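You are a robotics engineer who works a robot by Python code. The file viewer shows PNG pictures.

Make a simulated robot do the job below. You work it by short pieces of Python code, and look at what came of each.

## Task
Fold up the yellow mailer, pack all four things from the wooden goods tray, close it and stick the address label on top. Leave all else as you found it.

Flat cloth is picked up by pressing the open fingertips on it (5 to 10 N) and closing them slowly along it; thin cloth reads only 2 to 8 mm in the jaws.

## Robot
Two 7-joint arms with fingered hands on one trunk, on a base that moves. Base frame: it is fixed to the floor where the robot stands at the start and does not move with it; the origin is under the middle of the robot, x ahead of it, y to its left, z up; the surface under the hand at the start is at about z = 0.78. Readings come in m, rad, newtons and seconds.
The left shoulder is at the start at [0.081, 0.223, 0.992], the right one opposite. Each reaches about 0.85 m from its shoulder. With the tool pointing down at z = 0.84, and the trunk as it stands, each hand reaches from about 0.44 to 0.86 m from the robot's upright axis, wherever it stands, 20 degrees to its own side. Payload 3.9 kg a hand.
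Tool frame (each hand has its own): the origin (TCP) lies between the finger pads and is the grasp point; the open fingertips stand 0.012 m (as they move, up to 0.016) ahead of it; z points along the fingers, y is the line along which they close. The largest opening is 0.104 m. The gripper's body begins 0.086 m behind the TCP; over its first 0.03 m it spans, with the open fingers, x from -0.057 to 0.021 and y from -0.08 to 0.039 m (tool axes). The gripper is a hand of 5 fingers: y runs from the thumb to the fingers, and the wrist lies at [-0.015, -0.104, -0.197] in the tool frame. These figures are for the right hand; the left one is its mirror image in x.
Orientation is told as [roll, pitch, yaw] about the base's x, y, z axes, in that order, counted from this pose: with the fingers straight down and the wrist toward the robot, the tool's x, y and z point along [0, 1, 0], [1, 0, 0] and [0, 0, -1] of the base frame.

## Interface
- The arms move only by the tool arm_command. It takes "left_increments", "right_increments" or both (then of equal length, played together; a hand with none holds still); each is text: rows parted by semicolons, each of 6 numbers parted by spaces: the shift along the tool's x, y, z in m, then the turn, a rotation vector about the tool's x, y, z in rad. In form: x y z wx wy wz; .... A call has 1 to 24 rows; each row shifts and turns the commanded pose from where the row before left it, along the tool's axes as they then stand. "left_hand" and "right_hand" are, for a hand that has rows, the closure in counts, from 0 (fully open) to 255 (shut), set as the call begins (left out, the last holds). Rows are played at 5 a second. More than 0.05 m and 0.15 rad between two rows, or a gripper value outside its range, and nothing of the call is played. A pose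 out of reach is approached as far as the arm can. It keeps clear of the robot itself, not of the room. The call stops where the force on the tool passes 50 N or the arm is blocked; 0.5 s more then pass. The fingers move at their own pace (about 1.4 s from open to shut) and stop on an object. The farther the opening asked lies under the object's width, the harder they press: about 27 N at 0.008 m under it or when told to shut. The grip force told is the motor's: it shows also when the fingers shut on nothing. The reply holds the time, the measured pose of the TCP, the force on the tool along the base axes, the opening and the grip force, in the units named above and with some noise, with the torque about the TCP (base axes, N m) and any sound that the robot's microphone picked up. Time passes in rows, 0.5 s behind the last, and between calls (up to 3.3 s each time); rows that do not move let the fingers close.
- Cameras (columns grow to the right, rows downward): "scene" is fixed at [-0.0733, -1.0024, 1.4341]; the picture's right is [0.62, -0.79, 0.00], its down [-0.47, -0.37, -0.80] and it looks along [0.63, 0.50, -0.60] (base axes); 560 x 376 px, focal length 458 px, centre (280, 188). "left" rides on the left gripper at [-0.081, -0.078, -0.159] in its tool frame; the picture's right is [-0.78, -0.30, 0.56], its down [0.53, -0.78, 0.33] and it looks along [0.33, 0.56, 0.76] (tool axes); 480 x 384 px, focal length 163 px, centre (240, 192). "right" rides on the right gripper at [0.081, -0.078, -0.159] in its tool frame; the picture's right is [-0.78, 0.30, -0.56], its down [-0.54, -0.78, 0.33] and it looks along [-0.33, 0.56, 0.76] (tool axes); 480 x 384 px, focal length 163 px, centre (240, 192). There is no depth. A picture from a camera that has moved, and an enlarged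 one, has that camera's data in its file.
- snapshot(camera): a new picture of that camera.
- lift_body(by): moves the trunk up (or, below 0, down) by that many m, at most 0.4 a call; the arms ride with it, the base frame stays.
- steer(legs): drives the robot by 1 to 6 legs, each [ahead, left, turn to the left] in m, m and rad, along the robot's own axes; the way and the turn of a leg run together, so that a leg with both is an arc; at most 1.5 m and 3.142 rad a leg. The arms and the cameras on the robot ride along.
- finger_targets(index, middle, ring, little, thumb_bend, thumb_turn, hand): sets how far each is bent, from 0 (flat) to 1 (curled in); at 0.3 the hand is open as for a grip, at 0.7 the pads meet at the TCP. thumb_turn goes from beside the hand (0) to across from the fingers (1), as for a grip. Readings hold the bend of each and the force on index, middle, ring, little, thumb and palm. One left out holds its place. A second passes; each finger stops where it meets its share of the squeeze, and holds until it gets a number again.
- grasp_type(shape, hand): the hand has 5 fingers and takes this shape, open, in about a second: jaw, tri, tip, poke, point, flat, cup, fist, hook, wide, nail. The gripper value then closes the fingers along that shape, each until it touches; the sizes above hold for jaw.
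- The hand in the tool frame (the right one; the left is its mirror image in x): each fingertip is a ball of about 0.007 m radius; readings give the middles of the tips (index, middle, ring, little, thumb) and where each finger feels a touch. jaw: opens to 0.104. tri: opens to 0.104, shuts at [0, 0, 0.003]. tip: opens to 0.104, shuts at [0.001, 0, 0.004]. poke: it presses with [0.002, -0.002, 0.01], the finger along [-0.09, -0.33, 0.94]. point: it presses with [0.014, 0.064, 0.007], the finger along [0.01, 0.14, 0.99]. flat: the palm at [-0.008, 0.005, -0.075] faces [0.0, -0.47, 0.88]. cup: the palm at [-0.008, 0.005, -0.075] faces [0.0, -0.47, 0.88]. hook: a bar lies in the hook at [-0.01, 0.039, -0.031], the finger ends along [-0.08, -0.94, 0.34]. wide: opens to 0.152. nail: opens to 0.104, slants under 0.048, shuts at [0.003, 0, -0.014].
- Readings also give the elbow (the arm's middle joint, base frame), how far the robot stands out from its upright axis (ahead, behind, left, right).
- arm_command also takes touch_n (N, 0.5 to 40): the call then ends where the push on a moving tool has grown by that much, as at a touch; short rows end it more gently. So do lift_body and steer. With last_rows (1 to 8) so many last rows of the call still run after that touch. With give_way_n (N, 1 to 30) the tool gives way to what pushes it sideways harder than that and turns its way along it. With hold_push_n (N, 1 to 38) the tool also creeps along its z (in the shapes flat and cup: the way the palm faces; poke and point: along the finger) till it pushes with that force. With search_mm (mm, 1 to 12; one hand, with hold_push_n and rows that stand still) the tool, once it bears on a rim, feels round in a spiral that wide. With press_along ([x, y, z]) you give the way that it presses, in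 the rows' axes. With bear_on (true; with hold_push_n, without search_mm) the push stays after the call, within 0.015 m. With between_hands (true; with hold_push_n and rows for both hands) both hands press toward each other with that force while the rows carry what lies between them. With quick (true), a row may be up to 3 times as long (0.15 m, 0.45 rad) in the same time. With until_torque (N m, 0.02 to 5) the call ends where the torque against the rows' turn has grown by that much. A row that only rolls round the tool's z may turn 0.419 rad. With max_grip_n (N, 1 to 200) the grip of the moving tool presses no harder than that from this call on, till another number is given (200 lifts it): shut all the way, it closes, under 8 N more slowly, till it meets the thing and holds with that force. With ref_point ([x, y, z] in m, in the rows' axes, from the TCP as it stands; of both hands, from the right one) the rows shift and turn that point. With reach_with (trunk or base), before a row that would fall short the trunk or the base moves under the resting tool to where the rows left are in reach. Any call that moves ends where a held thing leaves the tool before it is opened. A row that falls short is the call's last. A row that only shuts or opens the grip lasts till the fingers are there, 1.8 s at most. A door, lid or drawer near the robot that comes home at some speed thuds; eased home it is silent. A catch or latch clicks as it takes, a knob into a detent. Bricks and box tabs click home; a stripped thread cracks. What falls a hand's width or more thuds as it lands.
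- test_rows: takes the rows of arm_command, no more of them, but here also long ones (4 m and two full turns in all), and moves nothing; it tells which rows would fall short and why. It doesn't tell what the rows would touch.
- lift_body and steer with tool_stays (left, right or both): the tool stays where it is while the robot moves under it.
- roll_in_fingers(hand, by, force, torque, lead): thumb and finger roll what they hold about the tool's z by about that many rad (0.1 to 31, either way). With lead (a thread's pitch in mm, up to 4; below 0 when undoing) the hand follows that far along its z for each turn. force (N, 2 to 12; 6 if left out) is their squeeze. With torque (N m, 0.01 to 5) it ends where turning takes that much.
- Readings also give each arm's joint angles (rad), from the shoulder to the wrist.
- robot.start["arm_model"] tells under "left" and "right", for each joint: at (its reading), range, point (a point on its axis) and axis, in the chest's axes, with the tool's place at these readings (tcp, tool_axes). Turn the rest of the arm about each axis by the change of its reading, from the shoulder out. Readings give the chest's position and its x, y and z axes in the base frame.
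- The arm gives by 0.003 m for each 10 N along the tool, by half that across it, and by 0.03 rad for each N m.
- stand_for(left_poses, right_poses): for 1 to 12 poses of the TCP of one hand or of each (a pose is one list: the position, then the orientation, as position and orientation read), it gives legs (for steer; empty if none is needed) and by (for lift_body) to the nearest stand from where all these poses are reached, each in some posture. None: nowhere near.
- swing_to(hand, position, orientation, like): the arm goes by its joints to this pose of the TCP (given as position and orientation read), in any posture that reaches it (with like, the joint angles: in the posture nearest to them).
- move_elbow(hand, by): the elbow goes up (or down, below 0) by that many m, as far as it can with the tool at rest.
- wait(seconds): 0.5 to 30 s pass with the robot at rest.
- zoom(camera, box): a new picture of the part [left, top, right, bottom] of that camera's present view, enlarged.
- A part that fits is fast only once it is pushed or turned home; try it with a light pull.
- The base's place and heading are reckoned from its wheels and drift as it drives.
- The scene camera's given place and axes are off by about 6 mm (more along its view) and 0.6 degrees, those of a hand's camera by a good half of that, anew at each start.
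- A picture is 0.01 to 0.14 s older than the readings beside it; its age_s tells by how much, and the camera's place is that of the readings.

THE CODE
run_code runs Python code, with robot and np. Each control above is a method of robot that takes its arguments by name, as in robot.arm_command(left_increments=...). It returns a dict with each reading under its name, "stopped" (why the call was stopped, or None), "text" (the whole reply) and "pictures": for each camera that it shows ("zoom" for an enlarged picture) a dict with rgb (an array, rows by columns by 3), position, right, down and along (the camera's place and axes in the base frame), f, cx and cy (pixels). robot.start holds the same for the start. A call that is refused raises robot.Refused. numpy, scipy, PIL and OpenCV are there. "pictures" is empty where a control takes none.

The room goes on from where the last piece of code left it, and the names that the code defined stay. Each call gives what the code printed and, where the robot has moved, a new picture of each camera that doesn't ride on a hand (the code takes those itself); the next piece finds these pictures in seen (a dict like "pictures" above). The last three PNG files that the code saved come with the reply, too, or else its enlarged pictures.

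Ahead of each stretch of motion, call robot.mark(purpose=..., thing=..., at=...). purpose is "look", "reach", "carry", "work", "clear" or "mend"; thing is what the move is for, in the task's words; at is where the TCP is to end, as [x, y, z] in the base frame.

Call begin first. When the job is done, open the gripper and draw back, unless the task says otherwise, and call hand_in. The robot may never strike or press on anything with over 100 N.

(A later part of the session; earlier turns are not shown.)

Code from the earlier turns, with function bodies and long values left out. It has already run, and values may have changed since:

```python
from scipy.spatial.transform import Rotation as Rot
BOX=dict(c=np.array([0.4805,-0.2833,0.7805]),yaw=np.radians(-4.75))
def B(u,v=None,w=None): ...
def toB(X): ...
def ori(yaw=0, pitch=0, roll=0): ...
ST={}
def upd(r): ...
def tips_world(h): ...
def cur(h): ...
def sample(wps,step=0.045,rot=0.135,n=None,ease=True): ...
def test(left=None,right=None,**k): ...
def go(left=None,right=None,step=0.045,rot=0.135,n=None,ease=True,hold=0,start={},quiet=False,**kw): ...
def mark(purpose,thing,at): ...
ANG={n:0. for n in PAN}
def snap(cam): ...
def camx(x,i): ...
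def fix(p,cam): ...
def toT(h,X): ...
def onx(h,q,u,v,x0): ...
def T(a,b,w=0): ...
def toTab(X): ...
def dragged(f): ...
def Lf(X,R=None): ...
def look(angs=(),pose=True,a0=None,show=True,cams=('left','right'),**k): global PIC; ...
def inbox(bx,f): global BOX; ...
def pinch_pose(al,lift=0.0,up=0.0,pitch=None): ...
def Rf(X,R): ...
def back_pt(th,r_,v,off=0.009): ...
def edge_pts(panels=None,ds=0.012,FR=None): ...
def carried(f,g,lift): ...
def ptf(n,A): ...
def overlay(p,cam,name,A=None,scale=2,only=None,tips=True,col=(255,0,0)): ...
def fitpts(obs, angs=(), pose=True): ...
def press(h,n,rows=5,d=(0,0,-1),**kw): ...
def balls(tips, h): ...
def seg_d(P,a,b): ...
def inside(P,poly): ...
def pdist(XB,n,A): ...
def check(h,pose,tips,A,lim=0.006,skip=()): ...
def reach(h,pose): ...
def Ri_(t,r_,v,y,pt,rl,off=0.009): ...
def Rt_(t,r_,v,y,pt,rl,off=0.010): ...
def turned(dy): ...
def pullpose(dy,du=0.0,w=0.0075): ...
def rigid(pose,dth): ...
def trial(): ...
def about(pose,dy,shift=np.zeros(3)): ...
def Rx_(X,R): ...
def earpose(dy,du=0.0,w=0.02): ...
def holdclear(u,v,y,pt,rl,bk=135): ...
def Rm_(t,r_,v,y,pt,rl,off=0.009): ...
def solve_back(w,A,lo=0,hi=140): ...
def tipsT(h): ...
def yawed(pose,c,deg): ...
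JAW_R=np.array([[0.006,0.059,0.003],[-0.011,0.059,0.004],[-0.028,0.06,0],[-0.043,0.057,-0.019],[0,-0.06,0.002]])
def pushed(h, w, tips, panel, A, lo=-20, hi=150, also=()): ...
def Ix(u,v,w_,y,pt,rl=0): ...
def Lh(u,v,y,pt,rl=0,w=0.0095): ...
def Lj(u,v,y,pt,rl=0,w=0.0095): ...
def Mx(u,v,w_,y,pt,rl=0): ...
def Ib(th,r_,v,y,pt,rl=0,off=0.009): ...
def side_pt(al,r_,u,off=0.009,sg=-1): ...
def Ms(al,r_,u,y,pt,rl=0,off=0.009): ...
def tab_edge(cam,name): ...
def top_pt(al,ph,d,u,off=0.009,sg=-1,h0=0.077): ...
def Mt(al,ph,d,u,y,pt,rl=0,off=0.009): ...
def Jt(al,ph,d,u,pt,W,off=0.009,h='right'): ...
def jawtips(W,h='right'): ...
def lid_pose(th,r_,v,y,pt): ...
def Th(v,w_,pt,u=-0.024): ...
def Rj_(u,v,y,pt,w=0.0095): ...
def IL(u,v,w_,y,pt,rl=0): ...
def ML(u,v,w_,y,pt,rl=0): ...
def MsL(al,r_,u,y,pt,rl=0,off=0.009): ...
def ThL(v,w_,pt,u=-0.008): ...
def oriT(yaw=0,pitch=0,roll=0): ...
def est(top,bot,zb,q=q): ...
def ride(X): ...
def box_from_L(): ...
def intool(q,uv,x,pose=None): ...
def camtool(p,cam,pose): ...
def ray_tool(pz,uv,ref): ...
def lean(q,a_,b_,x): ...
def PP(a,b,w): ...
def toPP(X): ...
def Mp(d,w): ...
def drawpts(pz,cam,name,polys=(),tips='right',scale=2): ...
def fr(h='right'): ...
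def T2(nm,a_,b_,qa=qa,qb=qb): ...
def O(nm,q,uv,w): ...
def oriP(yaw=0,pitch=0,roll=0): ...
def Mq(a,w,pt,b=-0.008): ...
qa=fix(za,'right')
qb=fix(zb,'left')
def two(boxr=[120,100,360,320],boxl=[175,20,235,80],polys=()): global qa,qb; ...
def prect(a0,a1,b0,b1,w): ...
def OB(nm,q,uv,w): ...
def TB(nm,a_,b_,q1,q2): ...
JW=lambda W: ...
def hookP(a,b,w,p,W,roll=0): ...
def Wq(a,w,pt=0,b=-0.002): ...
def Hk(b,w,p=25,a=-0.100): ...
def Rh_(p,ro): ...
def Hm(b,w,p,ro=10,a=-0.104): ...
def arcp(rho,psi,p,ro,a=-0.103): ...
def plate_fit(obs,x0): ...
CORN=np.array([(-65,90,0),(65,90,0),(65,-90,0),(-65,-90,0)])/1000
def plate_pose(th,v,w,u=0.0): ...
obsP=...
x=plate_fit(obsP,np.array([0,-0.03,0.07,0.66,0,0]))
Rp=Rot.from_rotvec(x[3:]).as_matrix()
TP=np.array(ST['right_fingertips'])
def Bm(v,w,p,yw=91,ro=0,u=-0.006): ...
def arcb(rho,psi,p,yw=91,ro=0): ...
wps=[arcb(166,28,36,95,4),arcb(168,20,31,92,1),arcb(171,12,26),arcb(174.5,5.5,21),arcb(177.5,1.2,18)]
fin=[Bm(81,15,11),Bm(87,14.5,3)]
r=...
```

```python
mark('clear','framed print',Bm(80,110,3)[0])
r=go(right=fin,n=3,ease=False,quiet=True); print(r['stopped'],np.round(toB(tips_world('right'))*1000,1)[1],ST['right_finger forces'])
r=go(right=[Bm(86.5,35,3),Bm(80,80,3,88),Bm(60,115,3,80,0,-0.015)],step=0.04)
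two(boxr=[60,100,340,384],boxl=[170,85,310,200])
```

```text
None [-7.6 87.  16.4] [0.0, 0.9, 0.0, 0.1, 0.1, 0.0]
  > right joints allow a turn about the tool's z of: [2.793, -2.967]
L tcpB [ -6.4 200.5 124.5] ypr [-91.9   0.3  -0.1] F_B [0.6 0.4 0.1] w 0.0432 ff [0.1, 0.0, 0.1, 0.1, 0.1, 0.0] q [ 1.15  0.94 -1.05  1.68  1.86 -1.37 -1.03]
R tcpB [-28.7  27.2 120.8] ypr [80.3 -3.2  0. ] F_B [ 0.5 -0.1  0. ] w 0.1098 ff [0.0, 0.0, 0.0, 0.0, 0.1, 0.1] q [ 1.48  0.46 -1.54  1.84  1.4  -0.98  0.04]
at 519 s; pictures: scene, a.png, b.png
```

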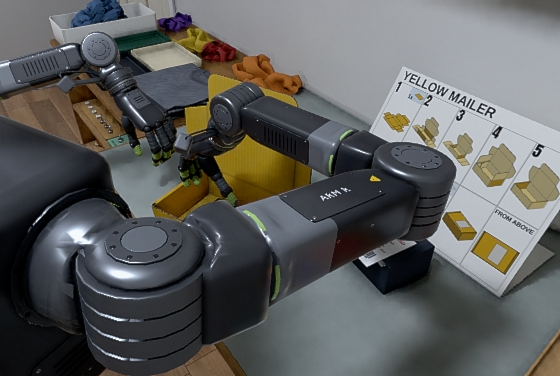

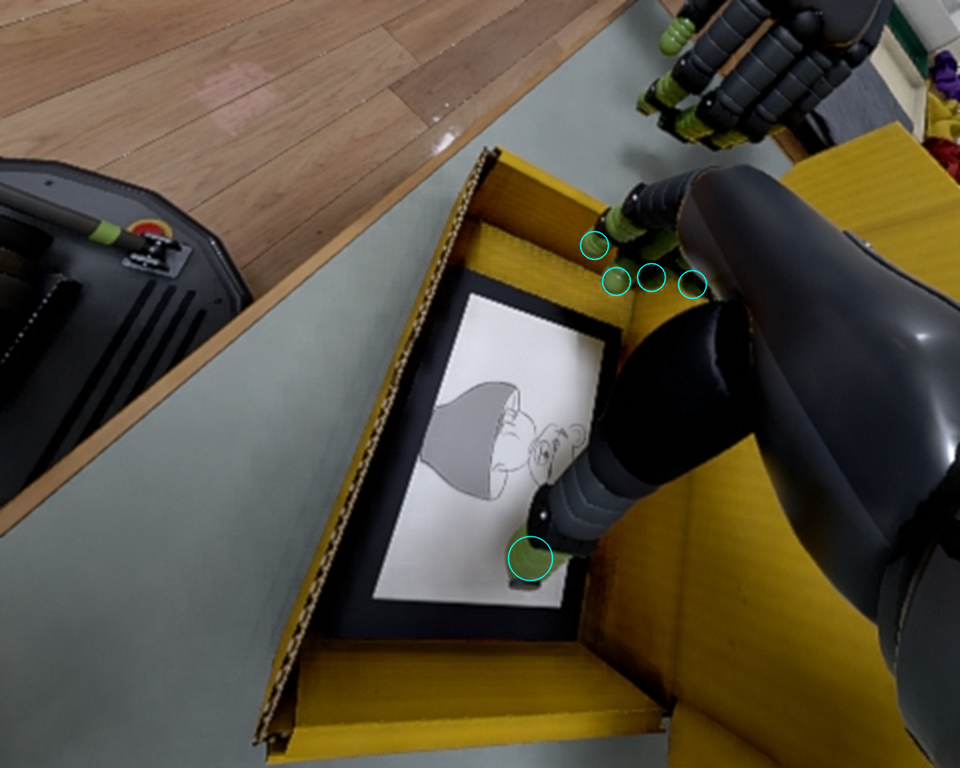

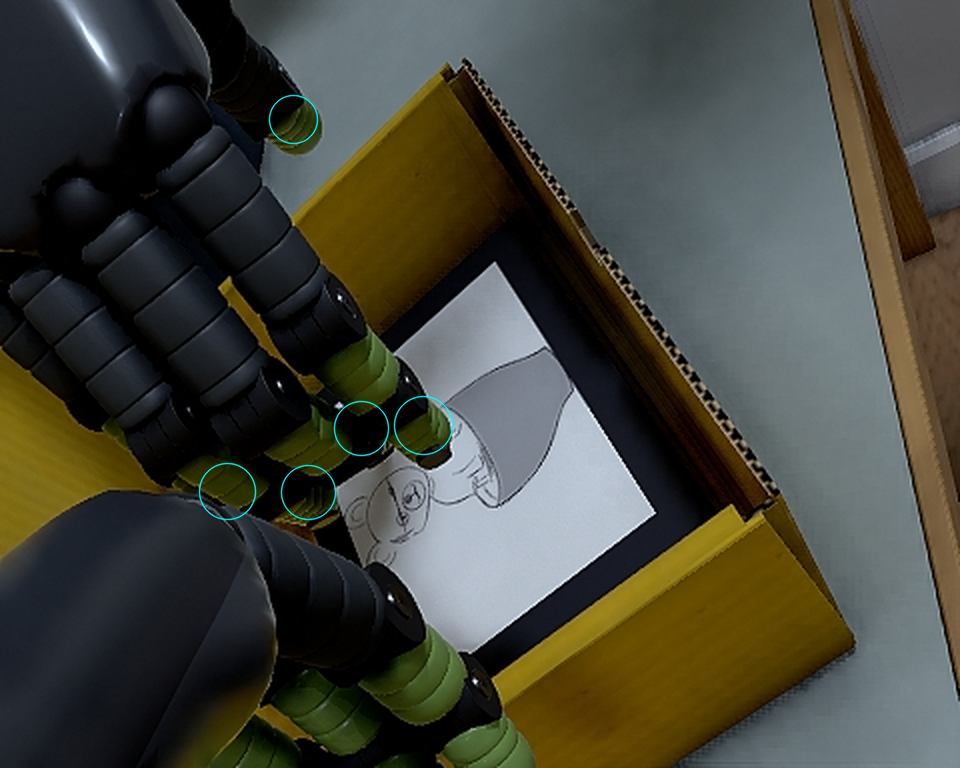

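```python
for nm,uv in [('print NL',(462,266)),('print FL',(621,329)),('print FR',(580,640)),('print R edge',(340,638))]: OB(nm,qa,uv,0.018)
OB('right strip inner',qa,(450,718),.077);OB('right strip outer',qa,(450,733),.077);OB('left floor',qa,(540,243),.0022)
OB('L front-left out',qb,(855,646),0)
cd=(PP(-0.3265,0.0045,0.06),oriP(0,0))
Rw=[(B(-0.04,-0.08,0.13),ori(45,-2)),(B(-0.07,-0.25,0.125),ori(10,0)),(T(0.15,-0.72,0.10),oriT(8,0)),cd]
r=test(right=Rw)
mark('reach','box of cards',PP(-0.3265,0.0045,0.024))
if 'every row' in r['text']:
    r=go(right=Rw,right_hand=116,max_grip_n=200); print(np.round(toPP(tips_world('right'))*1000,1)); print('elbow',np.round(toTab(np.array(ST['right_elbow'])),3))
    two(boxr=[100,120,340,384],boxl=[205,0,265,50],polys=[prect(-364,-291,-50,53,27),prect(-267,-222,-85,95,28)])
```

```text
print NL [-62.4  77.7  18. ]
print FL [62.3 77.8 18. ]
print FR [  67.6 -102.    18. ]
print R edge [ -58.7 -103.2   18. ]
right strip inner [ -25.4 -106.7   77. ]
right strip outer [ -24.  -110.7   77. ]
left floor [-10.6 123.3   2.2]
L front-left out [-76.  127.1   0. ]
20 rows: right hand would fall short: row 10, 11, 12, 13 (row 10: joint 4 at its end (1 is at the shoulder); short by 0.023 m and 0.052 rad; another posture of the arm reaches the last pose; with reach_with the robot looks for a place from which the rows are in reach)
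right fingertips at the last pose, as now bent (base frame): [[0.287, -1.137, 0.829], [0.274, -1.152, 0.829], [0.282, -1.17, 0.833], [0.278, -1.184, 0.848], [0.164, -1.125, 0.839]]
at 519 s; pictures: scene
```

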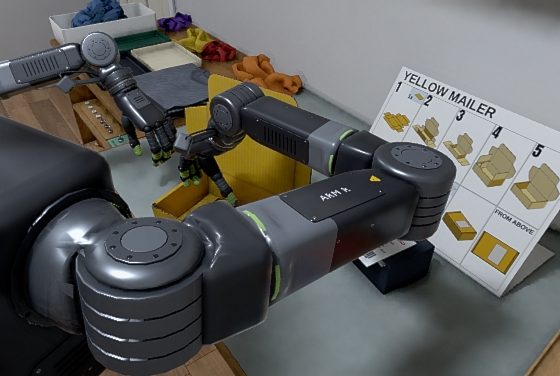

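```python
BOX['c']=B(0,0.0035,0)
Rw=[(B(-0.035,-0.08,0.13),ori(50,-2)),(B(-0.035,-0.25,0.125),ori(15,0)),(T(0.235,-0.60,0.115),oriT(15,0)),(T(0.19,-0.79,0.095),oriT(8,0)),cd]
for w in sample([cur('right')]+Rw,n=16)[0]: print(round(reach('right',w),2),check('right',w,JAW_R,ANG,lim=0.012),end='; ')
r=test(right=Rw)
if 'every row' in r['text']:
    r=go(right=Rw,right_hand=116,max_grip_n=200); print(np.round(toPP(tips_world('right'))*1000,1)); print('elbow',np.round(toTab(np.array(ST['right_elbow'])),3))
    two(boxr=[100,120,340,384],boxl=[205,0,265,50],polys=[prect(-364,-291,-50,53,27),prect(-267,-222,-85,95,28)])
```

```text
0.41 []; 0.4 []; 0.37 []; 0.34 []; 0.32 []; 0.3 []; 0.28 []; 0.27 []; 0.27 []; 0.27 []; 0.28 []; 0.29 []; 0.31 []; 0.32 []; 0.35 []; 0.38 []; 0.39 []; 20 rows: every row is in reach
right fingertips at the last pose, as now bent (base frame): [[0.287, -1.136, 0.829], [0.274, -1.151, 0.829], [0.282, -1.17, 0.833], [0.278, -1.184, 0.848], [0.164, -1.125, 0.839]]
  > right joints allow a turn about the tool's z of: [0.0, 0.0]
L tcpB [ -8.3 194.7 125.4] ypr [-91.9   0.1   0. ] F_B [-0.5  0.  -0.1] w 0.0432 ff [0.1, 0.0, 0.0, 0.0, 0.0, 0.1] q [ 1.14  0.94 -1.05  1.68  1.86 -1.37 -1.03]
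R tcpB [-242.3 -637.1   55.1] ypr [-16.    0.2   0.6] F_B [-0.  -0.5 -0.5] w 0.0815 ff [0.1, 0.0, 0.0, 0.1, 0.0, 0.1] q [ 1.18  2.26 -1.88  1.95  1.75 -0.22 -0.16]
[[-283.4    9.8   51.1]
 [-284.3   -8.3   51.4]
 [-283.8  -24.5   54.8]
 [-284.3  -38.3   69.4]
 [-381.3    4.1   52. ]]
elbow [-0.175 -0.881  0.447]
at 524 s; pictures: scene, a.png, b.png
```

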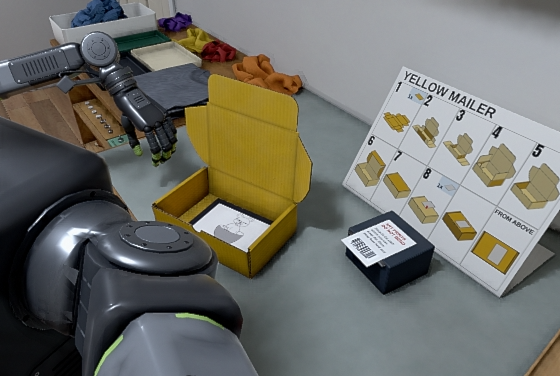

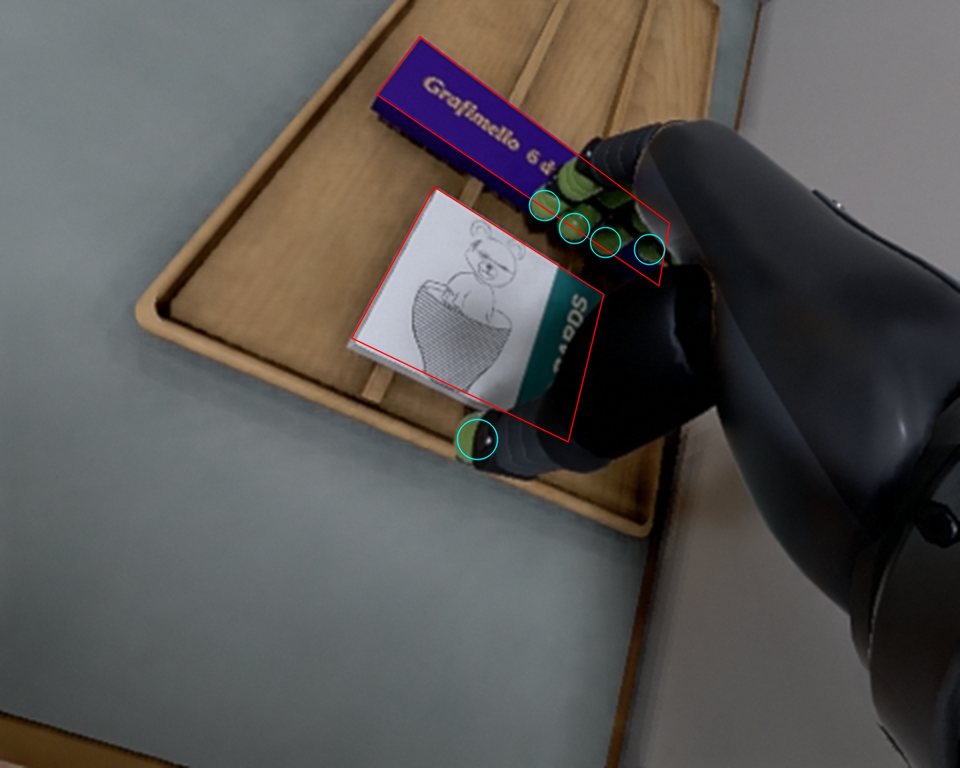

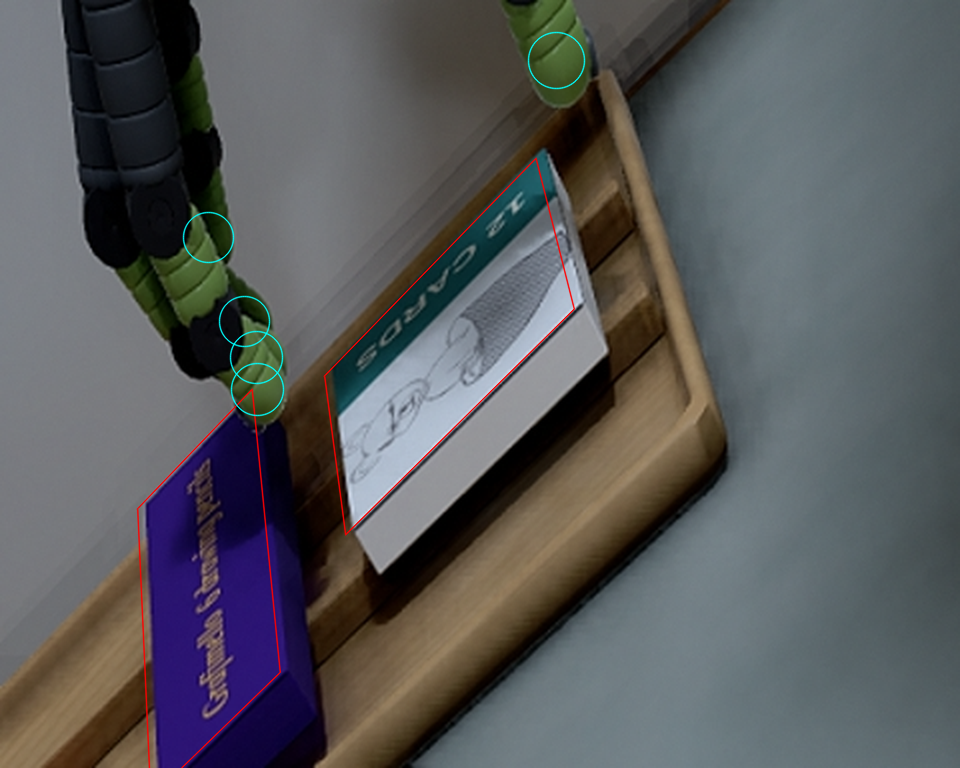

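```python
r=go(right=[(PP(-0.3275,0.0045,0.04),oriP(0,0)),(PP(-0.3272,0.0045,0.0255),oriP(0,0))],n=3,quiet=True); print(r['stopped'],np.round(toPP(tips_world('right'))*1000,1),ST['right_finger forces'])
if max(ST['right_finger forces'])<3:
    r=upd(robot.arm_command(right_increments='0 0 0 0 0 0',right_hand=255,max_grip_n=15)); fr()
two(boxr=[100,120,340,384],boxl=[205,0,265,50],polys=[prect(-364,-291,-50,53,27)])
```

```text
None [[-277.8   10.5   19.7]
 [-278.7   -7.6   20.3]
 [-278.1  -23.8   24. ]
 [-278.5  -37.3   38.7]
 [-375.7    4.4   20.9]] [0.0, 0.5, 0.0, 0.0, 1.7, 0.0]
{'bend': [0.44, 0.44, 0.44, 0.48, 0.44, 0.99], 'finger forces': [7.8, 3.7, 1.8, 0.0, 13.7, 0.0], 'gripper_width': 0.0692, 'gripper_force': 14.8, 'touch': [[0.0063, 0.037, 0.0039], [-0.0111, 0.0367, 0.0041], [-0.0278, 0.0363, 0.0005], None, [-0.0003, -0.0372, 0.0029]], 'mean force': [-0.01, -0.38, 0.93], 'fingertips': [[0.006, 0.0407, 0.0041], [-0.0111, 0.0409, 0.0041], [-0.0278, 0.0412, 0.0004], [-0.042, 0.0375, -0.0127], [0.0006, -0.0433, 0.0033]]}
at 527 s; pictures: scene, a.png, b.png
```

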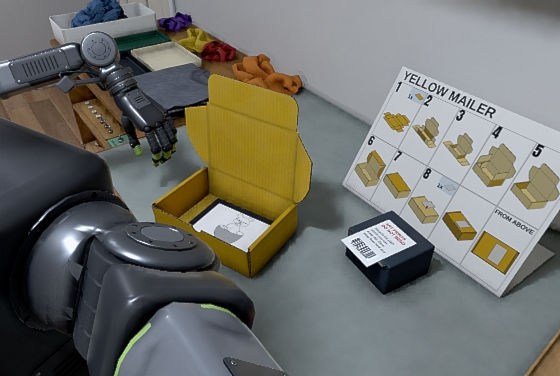

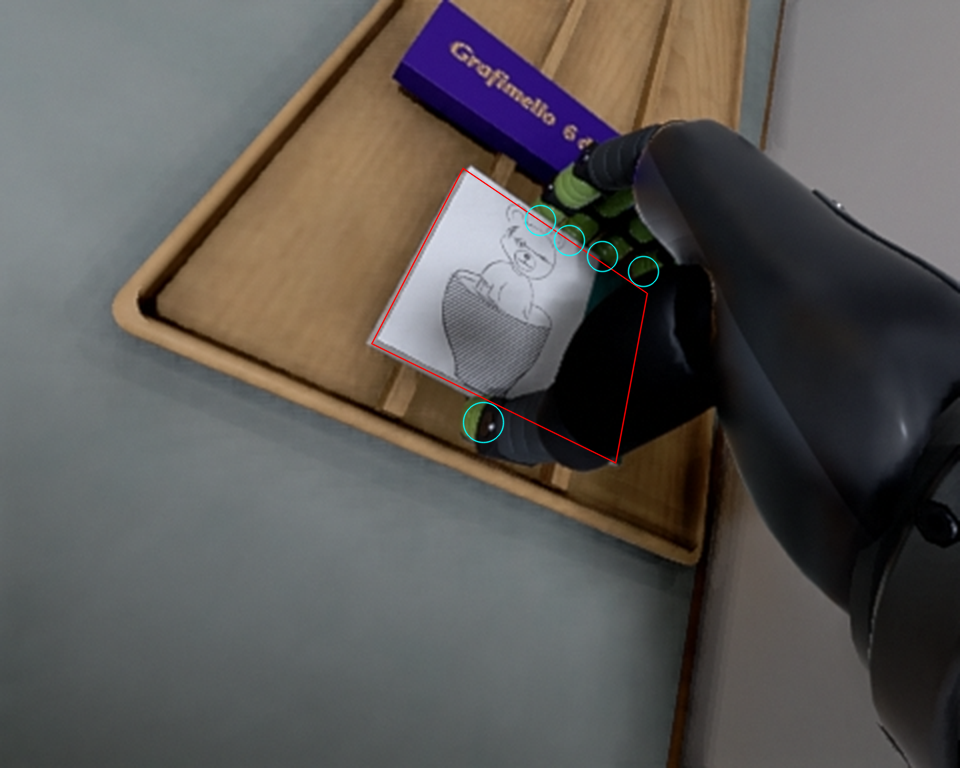

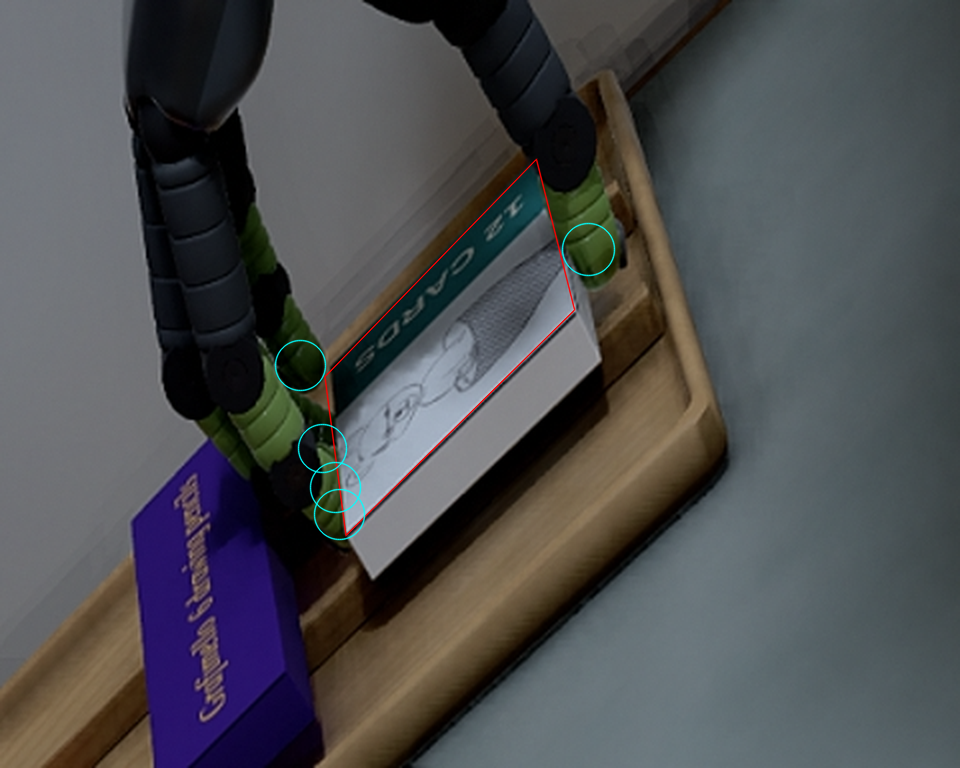

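```python
p,R=cur('right')
Rw=[(p+[0,0,0.04],R),(T(0.195,-0.78,0.10),oriT(8,0)),(T(0.235,-0.60,0.115),oriT(14,0)),(B(-0.03,-0.24,0.12),ori(-2,0)),(B(-0.015,-0.07,0.115),ori(0,0)),(B(-0.003,-0.012,0.085),ori(0,0)),(B(-0.003,-0.011,0.042),ori(0,0))]
r=test(right=Rw,step=0.04)
mark('carry','box of cards',B(-0.003,-0.011,0.032))
if 'every row' in r['text']:
    r=go(right=Rw,step=0.04)
    if not r['stopped']:
        r=go(right=[(B(-0.003,-0.011,0.029),ori(0,0))],n=2,touch_n=2)
two(boxr=[60,100,340,384],boxl=[170,85,310,200])
```

```text
21 rows: every row is in reach
right fingertips at the last pose, as now bent (base frame): [[0.459, -0.478, 0.818], [0.46, -0.495, 0.818], [0.462, -0.512, 0.822], [0.46, -0.528, 0.835], [0.375, -0.491, 0.819]]
  > right_touch: [[0.0061, 0.0369, 0.0037], [-0.011, 0.0363, 0.0038], [-0.0285, 0.0358, 0.0], -, [0.0, -0.0374, 0.0031]]
  > right joints allow a turn about the tool's z of: [1.571, -4.189]
L tcpB [ -5.7 197.9 125.2] ypr [-91.9   0.3  -0.1] F_B [ 0.1 -0.4  0. ] w 0.0432 ff [0.0, 0.0, 0.0, 0.1, 0.0, 0.1] q [ 1.15  0.94 -1.05  1.68  1.86 -1.37 -1.02]
R tcpB [ -2.1 -13.7  40.4] ypr [-0.1  0.2  0. ] F_B [-0.2  0.2 -0.1] w 0.0702 ff [7.7, 3.8, 2.2, 0.0, 13.7, 0.1] q [ 1.24  0.34 -1.59  1.94  0.52 -1.62  1.65]
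STOPPED: stopped in row 2 (right hand): the force on the tool changed by as much as was asked; the commanded pose now lies on the row's line, as far along as the tool got
  > right_touch: [[0.0052, 0.0368, 0.0039], [-0.0103, 0.0387, 0.0058], [-0.0266, 0.036, 0.0003], -, [0.001, -0.0372, 0.0028]]
  > right joints allow a turn about the tool's z of: [1.571, -4.189]
  > stopped in row 2 (right hand): the force on the tool changed by as much as was asked; the commanded pose now lies on the row's line, as far along as the tool got
L tcpB [ -5.7 198.  125.1] ypr [-91.9   0.3  -0.1] F_B [-0.6 -0.1  0.8] w 0.0432 ff [0.0, 0.0, 0.1, 0.0, 0.0, 0.1] q [ 1.15  0.94 -1.05  1.68  1.86 -1.37 -1.02]
R tcpB [-2.4 -9.4 31.4] ypr [-0.2  0.3  0. ] F_B [-0.1 -0.6  1.1] w 0.069 ff [7.6, 5.3, 2.4, 0.0, 13.9, 0.0] q [ 1.22  0.33 -1.6   1.92  0.5  -1.61  1.65]
at 534 s; pictures: scene, a.png, b.png
```

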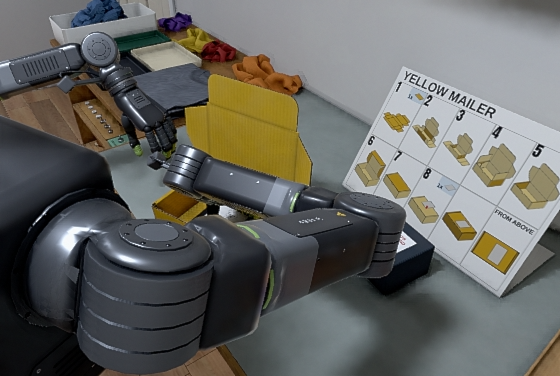

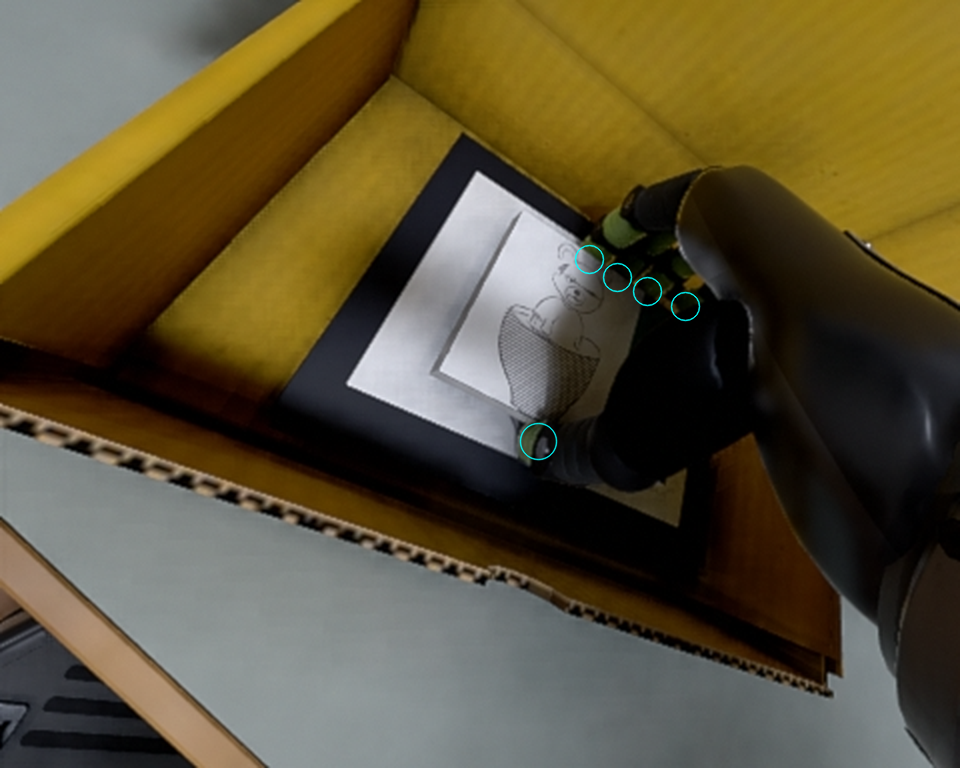

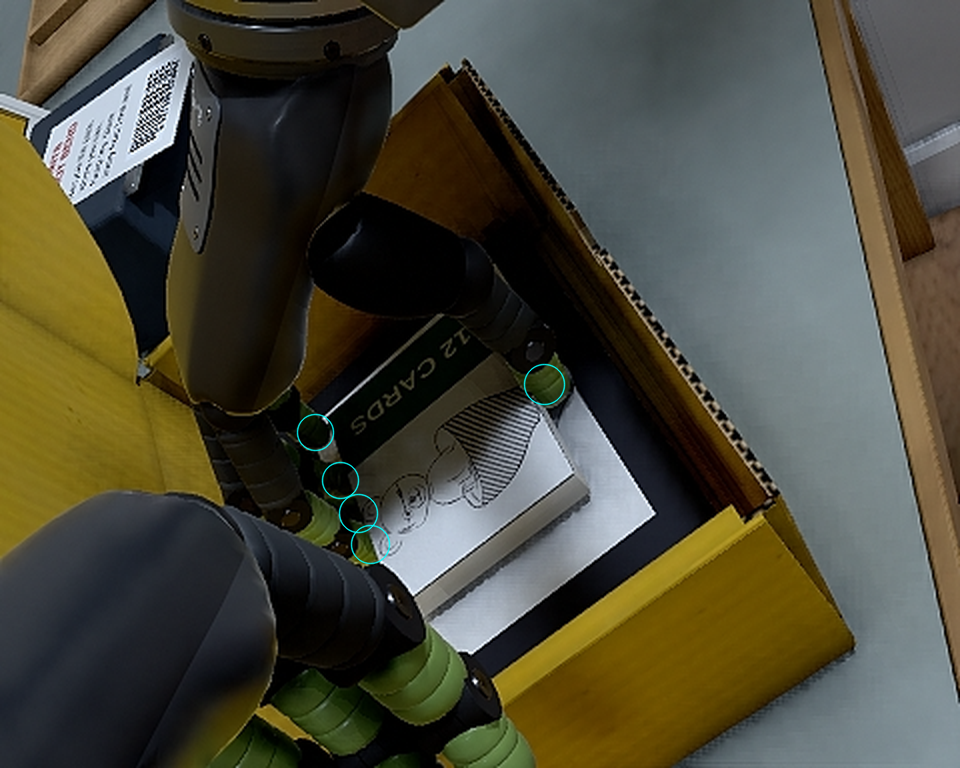

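```python
p,R=cur('right')
mark('clear','box of cards',B(-0.005,-0.02,0.10))
r=upd(robot.arm_command(right_increments='0 0 -0.001 0 0 0; 0 0 0 0 0 0',right_hand=117,max_grip_n=200)); print(ST['right_gripper_width'],ST['right_finger forces'])
r=go(right=[(B(-0.003,-0.012,0.075),ori(0,0))],n=2,ease=False,quiet=True)
pn=(PP(-0.2415,0.008,0.055),oriP(0,0))
Rw=[(B(-0.015,-0.07,0.115),ori(0,0)),(B(-0.03,-0.24,0.12),ori(-2,0)),(T(0.24,-0.60,0.115),oriT(14,0)),(T(0.245,-0.79,0.09),oriT(8,0)),pn]
r=test(right=Rw)
mark('reach','pencil box',PP(-0.2415,0.008,0.026))
if 'every row' in r['text']:
    r=go(right=Rw,right_hand=152); print(np.round(toPP(tips_world('right'))*1000,1)); print('elbow',np.round(toTab(np.array(ST['right_elbow'])),3))
    two(boxr=[100,120,340,384],boxl=[170,85,310,200],polys=[prect(-264,-219,-85,95,28)])
```

```text
0.0776 [0.0, 0.0, 0.0, 0.0, 0.0, 0.0]
17 rows: every row is in reach
right fingertips at the last pose, as now bent (base frame): [[0.377, -1.148, 0.832], [0.374, -1.165, 0.832], [0.371, -1.181, 0.836], [0.37, -1.197, 0.851], [0.281, -1.137, 0.833]]
  > right joints allow a turn about the tool's z of: [0.0, 0.0]
L tcpB [ -7.1 195.5 125.5] ypr [-91.9   0.1   0. ] F_B [-0.  -0.5 -1.2] w 0.0432 ff [0.1, 0.1, 0.0, 0.0, 0.0, 0.0] q [ 1.15  0.94 -1.05  1.68  1.86 -1.37 -1.03]
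R tcpB [-154.1 -657.    57.2] ypr [-16.    0.2   0.1] F_B [-0.6  0.6 -1. ] w 0.0622 ff [0.1, 0.1, 0.0, 0.0, 0.1, 0.1] q [ 1.08  2.04 -1.68  1.8   1.61 -0.28  0.11]
[[-204.5   13.9   53.6]
 [-203.7   -2.5   53.6]
 [-204.4  -18.9   57.6]
 [-202.5  -33.9   70. ]
 [-281.6    8.3   54.4]]
elbow [-0.103 -0.886  0.434]
at 540 s; pictures: scene, a.png, b.png
```

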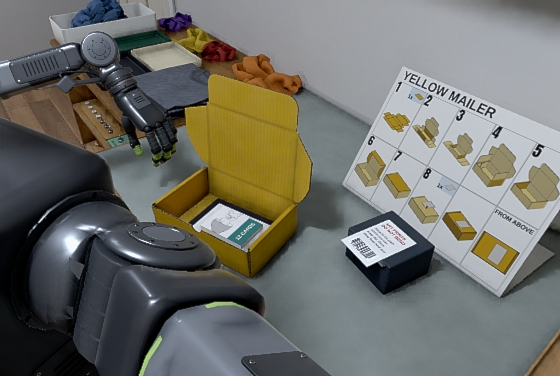

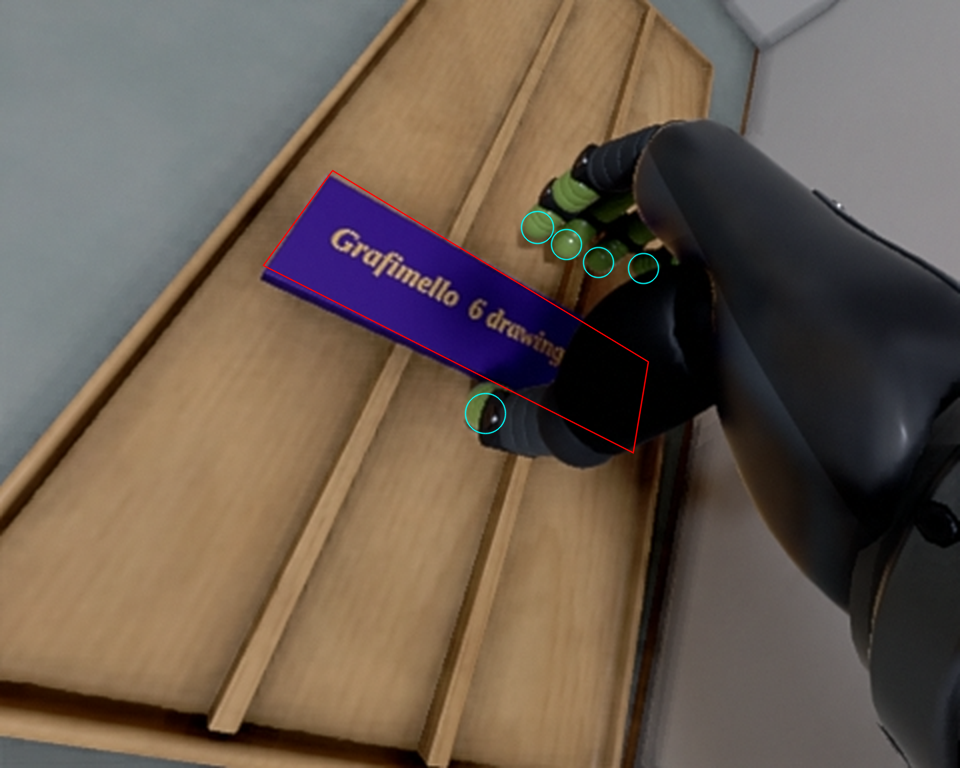

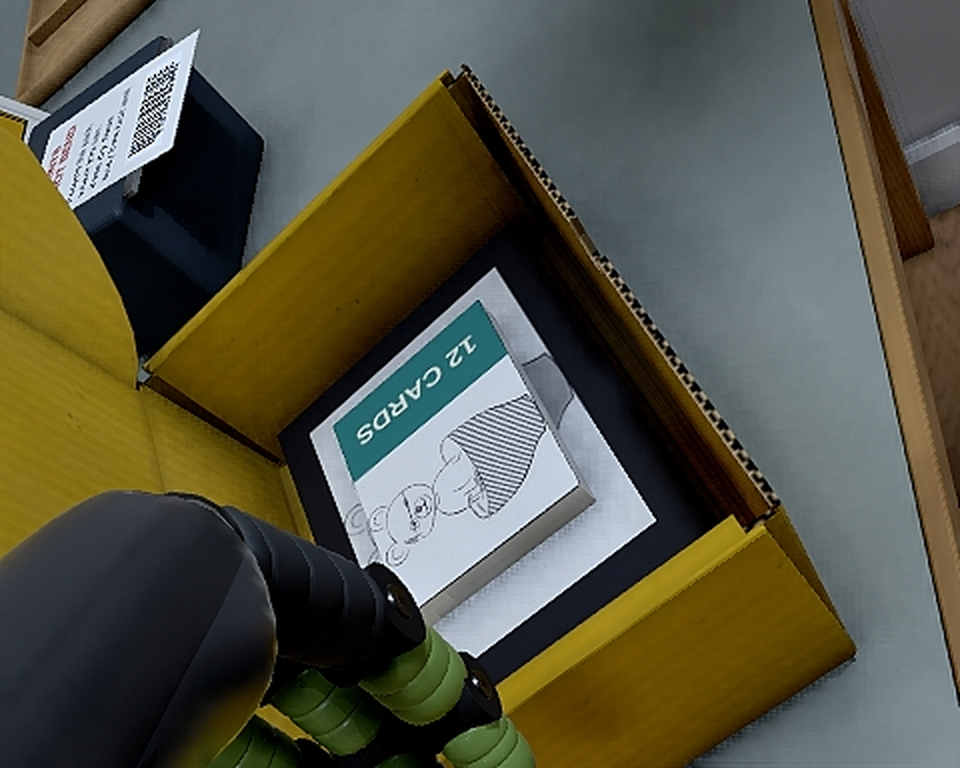

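```python
r=go(right=[(PP(-0.243,0.008,0.0265),oriP(0,0))],n=2,quiet=True); print(r['stopped'],np.round(toPP(tips_world('right'))*1000,1),ST['right_finger forces'])
r=upd(robot.arm_command(right_increments='0 0 0 0 0 0',right_hand=255,max_grip_n=15)); fr()
p,R=cur('right')
Rw=[(p+[0,0,0.04],R),(T(0.245,-0.77,0.10),oriT(8,0)),(T(0.24,-0.60,0.12),oriT(14,0)),(B(-0.03,-0.24,0.12),ori(-2,0)),(B(-0.015,-0.06,0.12),ori(0,0)),(B(-0.003,-0.003,0.09),ori(0,0)),(B(-0.003,-0.001,0.053),ori(0,0))]
r=test(right=Rw,step=0.04)
mark('carry','pencil box',B(-0.003,-0.001,0.043))
if 'every row' in r['text'] and 0.035<ST['right_gripper_width']<0.05 and ST['right_finger forces'][4]>8:
    r=go(right=Rw,step=0.04)
    if not r['stopped']:
        r=go(right=[(B(-0.003,-0.001,0.039),ori(0,0))],n=2,touch_n=2)
two(boxr=[60,100,340,384],boxl=[170,85,310,200])
```

```text
None [[-203.3   12.5   24.6]
 [-202.6   -3.9   24.6]
 [-203.2  -20.3   28.6]
 [-201.4  -35.2   41. ]
 [-280.5    7.    25.4]] [0.0, 0.0, 0.0, 0.0, 0.0, 0.0]
{'bend': [0.56, 0.56, 0.56, 0.6, 0.55, 1.0], 'finger forces': [3.6, 2.1, 1.6, 0.0, 7.3, 0.0], 'gripper_width': 0.0399, 'gripper_force': 14.2, 'touch': [[0.0058, 0.0204, 0.0037], [-0.0112, 0.0202, 0.0042], [-0.0263, 0.0199, 0.0005], None, [0.0015, -0.0251, 0.0026]], 'mean force': [0.06, 0.17, 0.01], 'fingertips': [[0.0059, 0.0247, 0.0037], [-0.0115, 0.0258, 0.0035], [-0.0274, 0.0257, -0.0004], [-0.0419, 0.0216, -0.0114], [0.0011, -0.0304, 0.0022]]}
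21 rows: every row is in reach
right fingertips at the last pose, as now bent (base frame): [[0.438, -0.468, 0.824], [0.441, -0.485, 0.824], [0.441, -0.501, 0.828], [0.44, -0.516, 0.84], [0.384, -0.478, 0.825]]
at 542 s; pictures: scene, a.png, b.png
```

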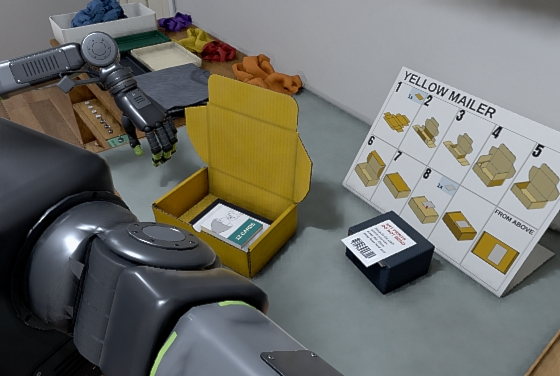

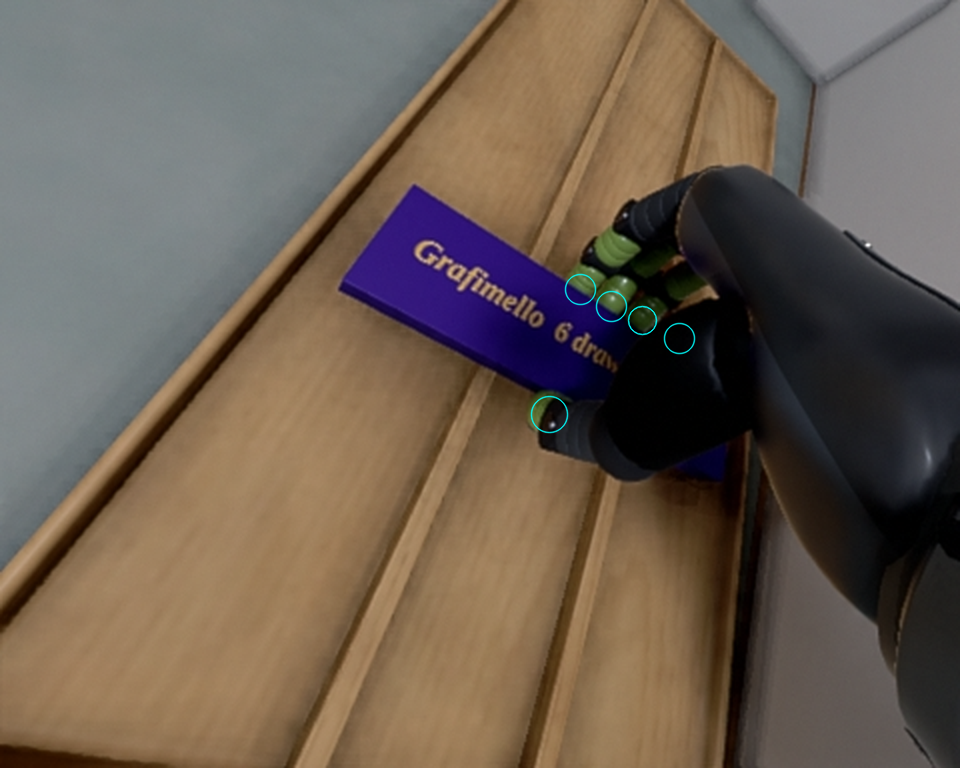

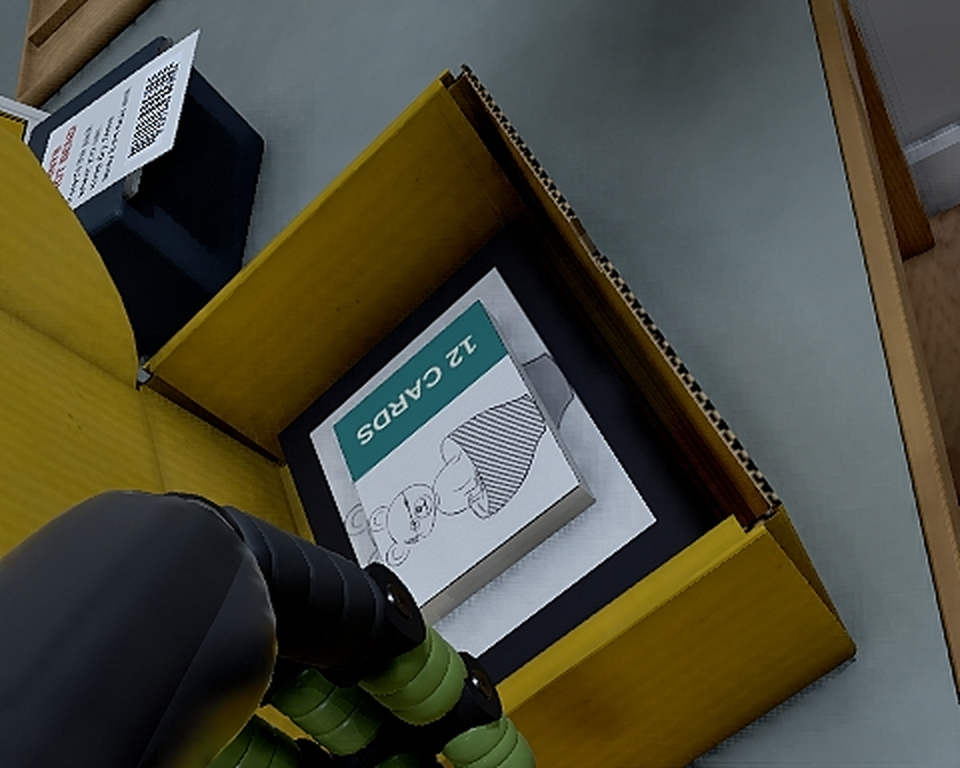

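```python
r=go(right=Rw[:1],n=2,ease=False,quiet=True); fr()
if not r['stopped'] and ST['right_finger forces'][4]>8:
    r=go(right=Rw[1:],step=0.04)
    if not r['stopped']:
        r=go(right=[(B(-0.003,-0.001,0.039),ori(0,0))],n=2,touch_n=2)
two(boxr=[60,100,340,384],boxl=[170,85,310,200])
```

```text
{'bend': [0.56, 0.56, 0.56, 0.61, 0.55, 1.0], 'finger forces': [8.1, 4.3, 1.9, 0.0, 14.2, 0.0], 'gripper_width': 0.0388, 'gripper_force': 15.4, 'touch': [[0.0062, 0.0209, 0.004], [-0.0108, 0.0206, 0.0028], [-0.0268, 0.0197, -0.0001], None, [0.0011, -0.0243, 0.0027]], 'mean force': [0.06, 0.17, 0.01], 'fingertips': [[0.0059, 0.0247, 0.0037], [-0.0107, 0.025, 0.0036], [-0.0274, 0.0247, 0.0001], [-0.0419, 0.0216, -0.0114], [0.0017, -0.0294, 0.0033]]}
  > right_touch: [[0.0052, 0.0207, 0.0034], [-0.0101, 0.0198, 0.0039], [-0.0264, 0.0193, -0.0001], -, [0.001, -0.0243, 0.0034]]
  > right joints allow a turn about the tool's z of: [1.571, -4.189]
L tcpB [ -6.3 196.6 124.8] ypr [-91.9   0.3  -0.1] F_B [ 0.1 -1.   0.2] w 0.0432 ff [0.1, 0.0, 0.1, 0.0, 0.0, 0.0] q [ 1.15  0.94 -1.05  1.68  1.86 -1.37 -1.02]
R tcpB [-6.6  1.9 51.5] ypr [ 0.2 -0.2  0.1] F_B [ 0.1 -0.5 -0.5] w 0.0365 ff [7.4, 5.0, 1.6, 0.0, 14.0, 0.1] q [ 1.21  0.29 -1.53  1.92  0.52 -1.67  1.61]
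STOPPED: stopped in row 2 (right hand): the force on the tool changed by as much as was asked; the commanded pose now lies on the row's line, as far along as the tool got
  > right_touch: [[0.0048, 0.0211, 0.0041], [-0.0107, 0.0197, 0.0039], [-0.0271, 0.0199, -0.0003], -, [0.0006, -0.0251, 0.0031]]
  > right joints allow a turn about the tool's z of: [1.571, -4.189]
  > stopped in row 2 (right hand): the force on the tool changed by as much as was asked; the commanded pose now lies on the row's line, as far along as the tool got
L tcpB [ -6.3 196.4 124.6] ypr [-91.9   0.3  -0.1] F_B [-0.4 -1.5  0.6] w 0.0432 ff [0.1, 0.0, 0.0, 0.1, 0.0, 0.1] q [ 1.15  0.94 -1.05  1.68  1.86 -1.37 -1.03]
R tcpB [-4.1 -0.6 45.9] ypr [ 0.2 -0.2  0.1] F_B [-0.3  0.6  0.7] w 0.0365 ff [7.2, 5.3, 2.0, 0.2, 14.6, 0.0] q [ 1.21  0.3  -1.55  1.91  0.52 -1.65  1.62]
at 549 s; pictures: scene, a.png, b.png
```

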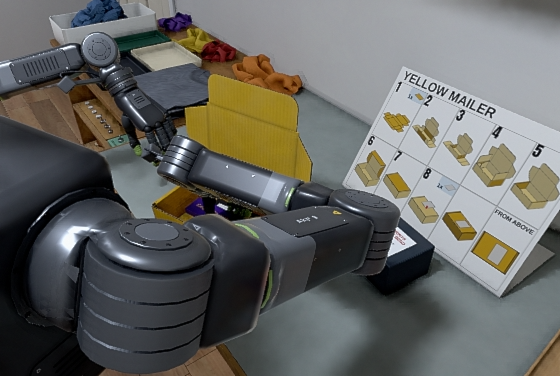

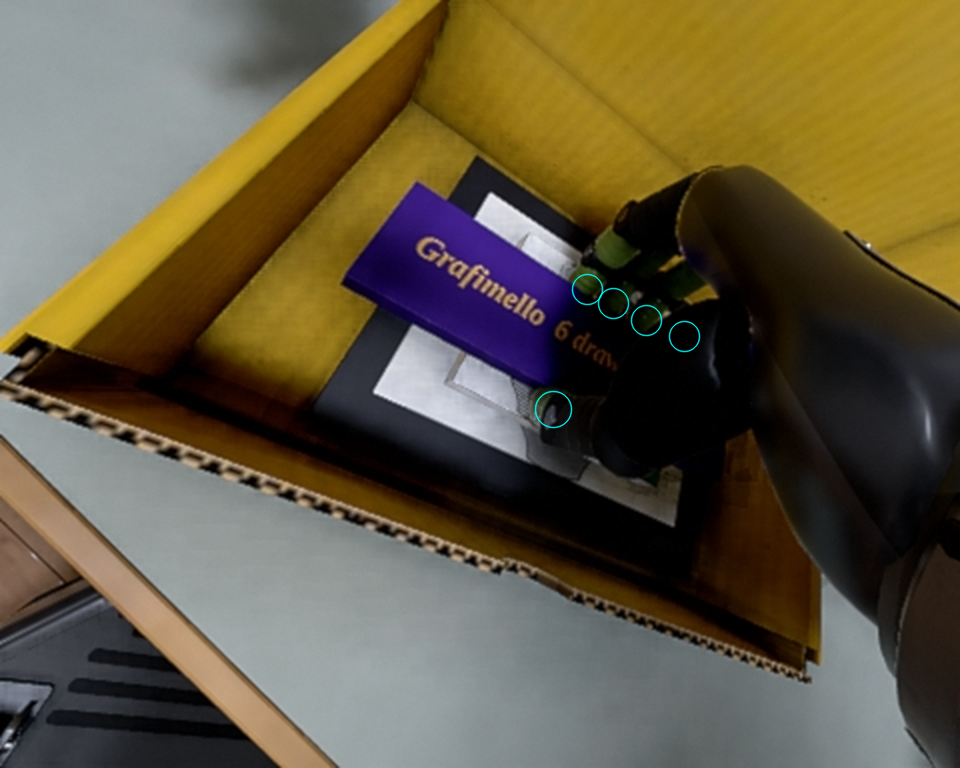

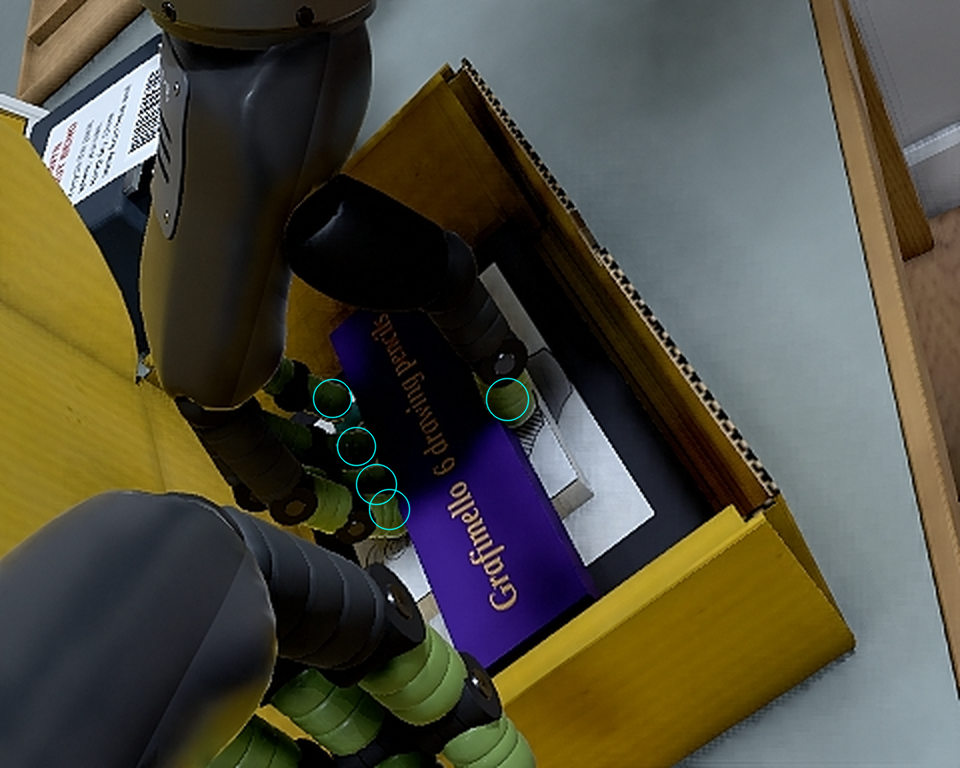

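```python
mark('clear','pencil box',B(0,-0.02,0.2))
r=upd(robot.arm_command(right_increments='0 0 0 0 0 0; 0 0 0 0 0 0',right_hand=160,max_grip_n=200)); print(ST['right_gripper_width'],ST['right_finger forces'])
mark('reach','tuck flap of the mailer',B(0.098,-0.04,0.325))
r=go(right=[(B(-0.003,-0.002,0.09),ori(0,0)),(B(0.005,-0.02,0.22),ori(0,-2)),(B(0.035,-0.035,0.315),ori(0,-4))])
PIC={c:snap(c) for c in ('left','right')}
overlay(PIC['left'],'left','l.png'); overlay(PIC['right'],'right','r.png')
```

```text
0.0573 [0.0, 0.1, 0.0, 0.0, 0.0, 0.0]
  > right joints allow a turn about the tool's z of: [1.92, -2.793]
L tcpB [ -6.2 196.5 124.7] ypr [-91.9   0.3  -0.1] F_B [ 0.6  0.3 -0.4] w 0.0432 ff [0.0, 0.0, 0.0, 0.0, 0.0, 0.0] q [ 1.15  0.94 -1.05  1.68  1.86 -1.37 -1.03]
R tcpB [ 35.1 -37.9 313.2] ypr [-0.3 -3.8  0. ] F_B [ 0.   0.  -0.4] w 0.0575 ff [0.0, 0.0, 0.0, 0.1, 0.1, 0.0] q [ 1.83  0.38 -1.34  1.8   1.24 -1.76  1.4 ]
at 553 s; pictures: scene, l.png, r.png
```

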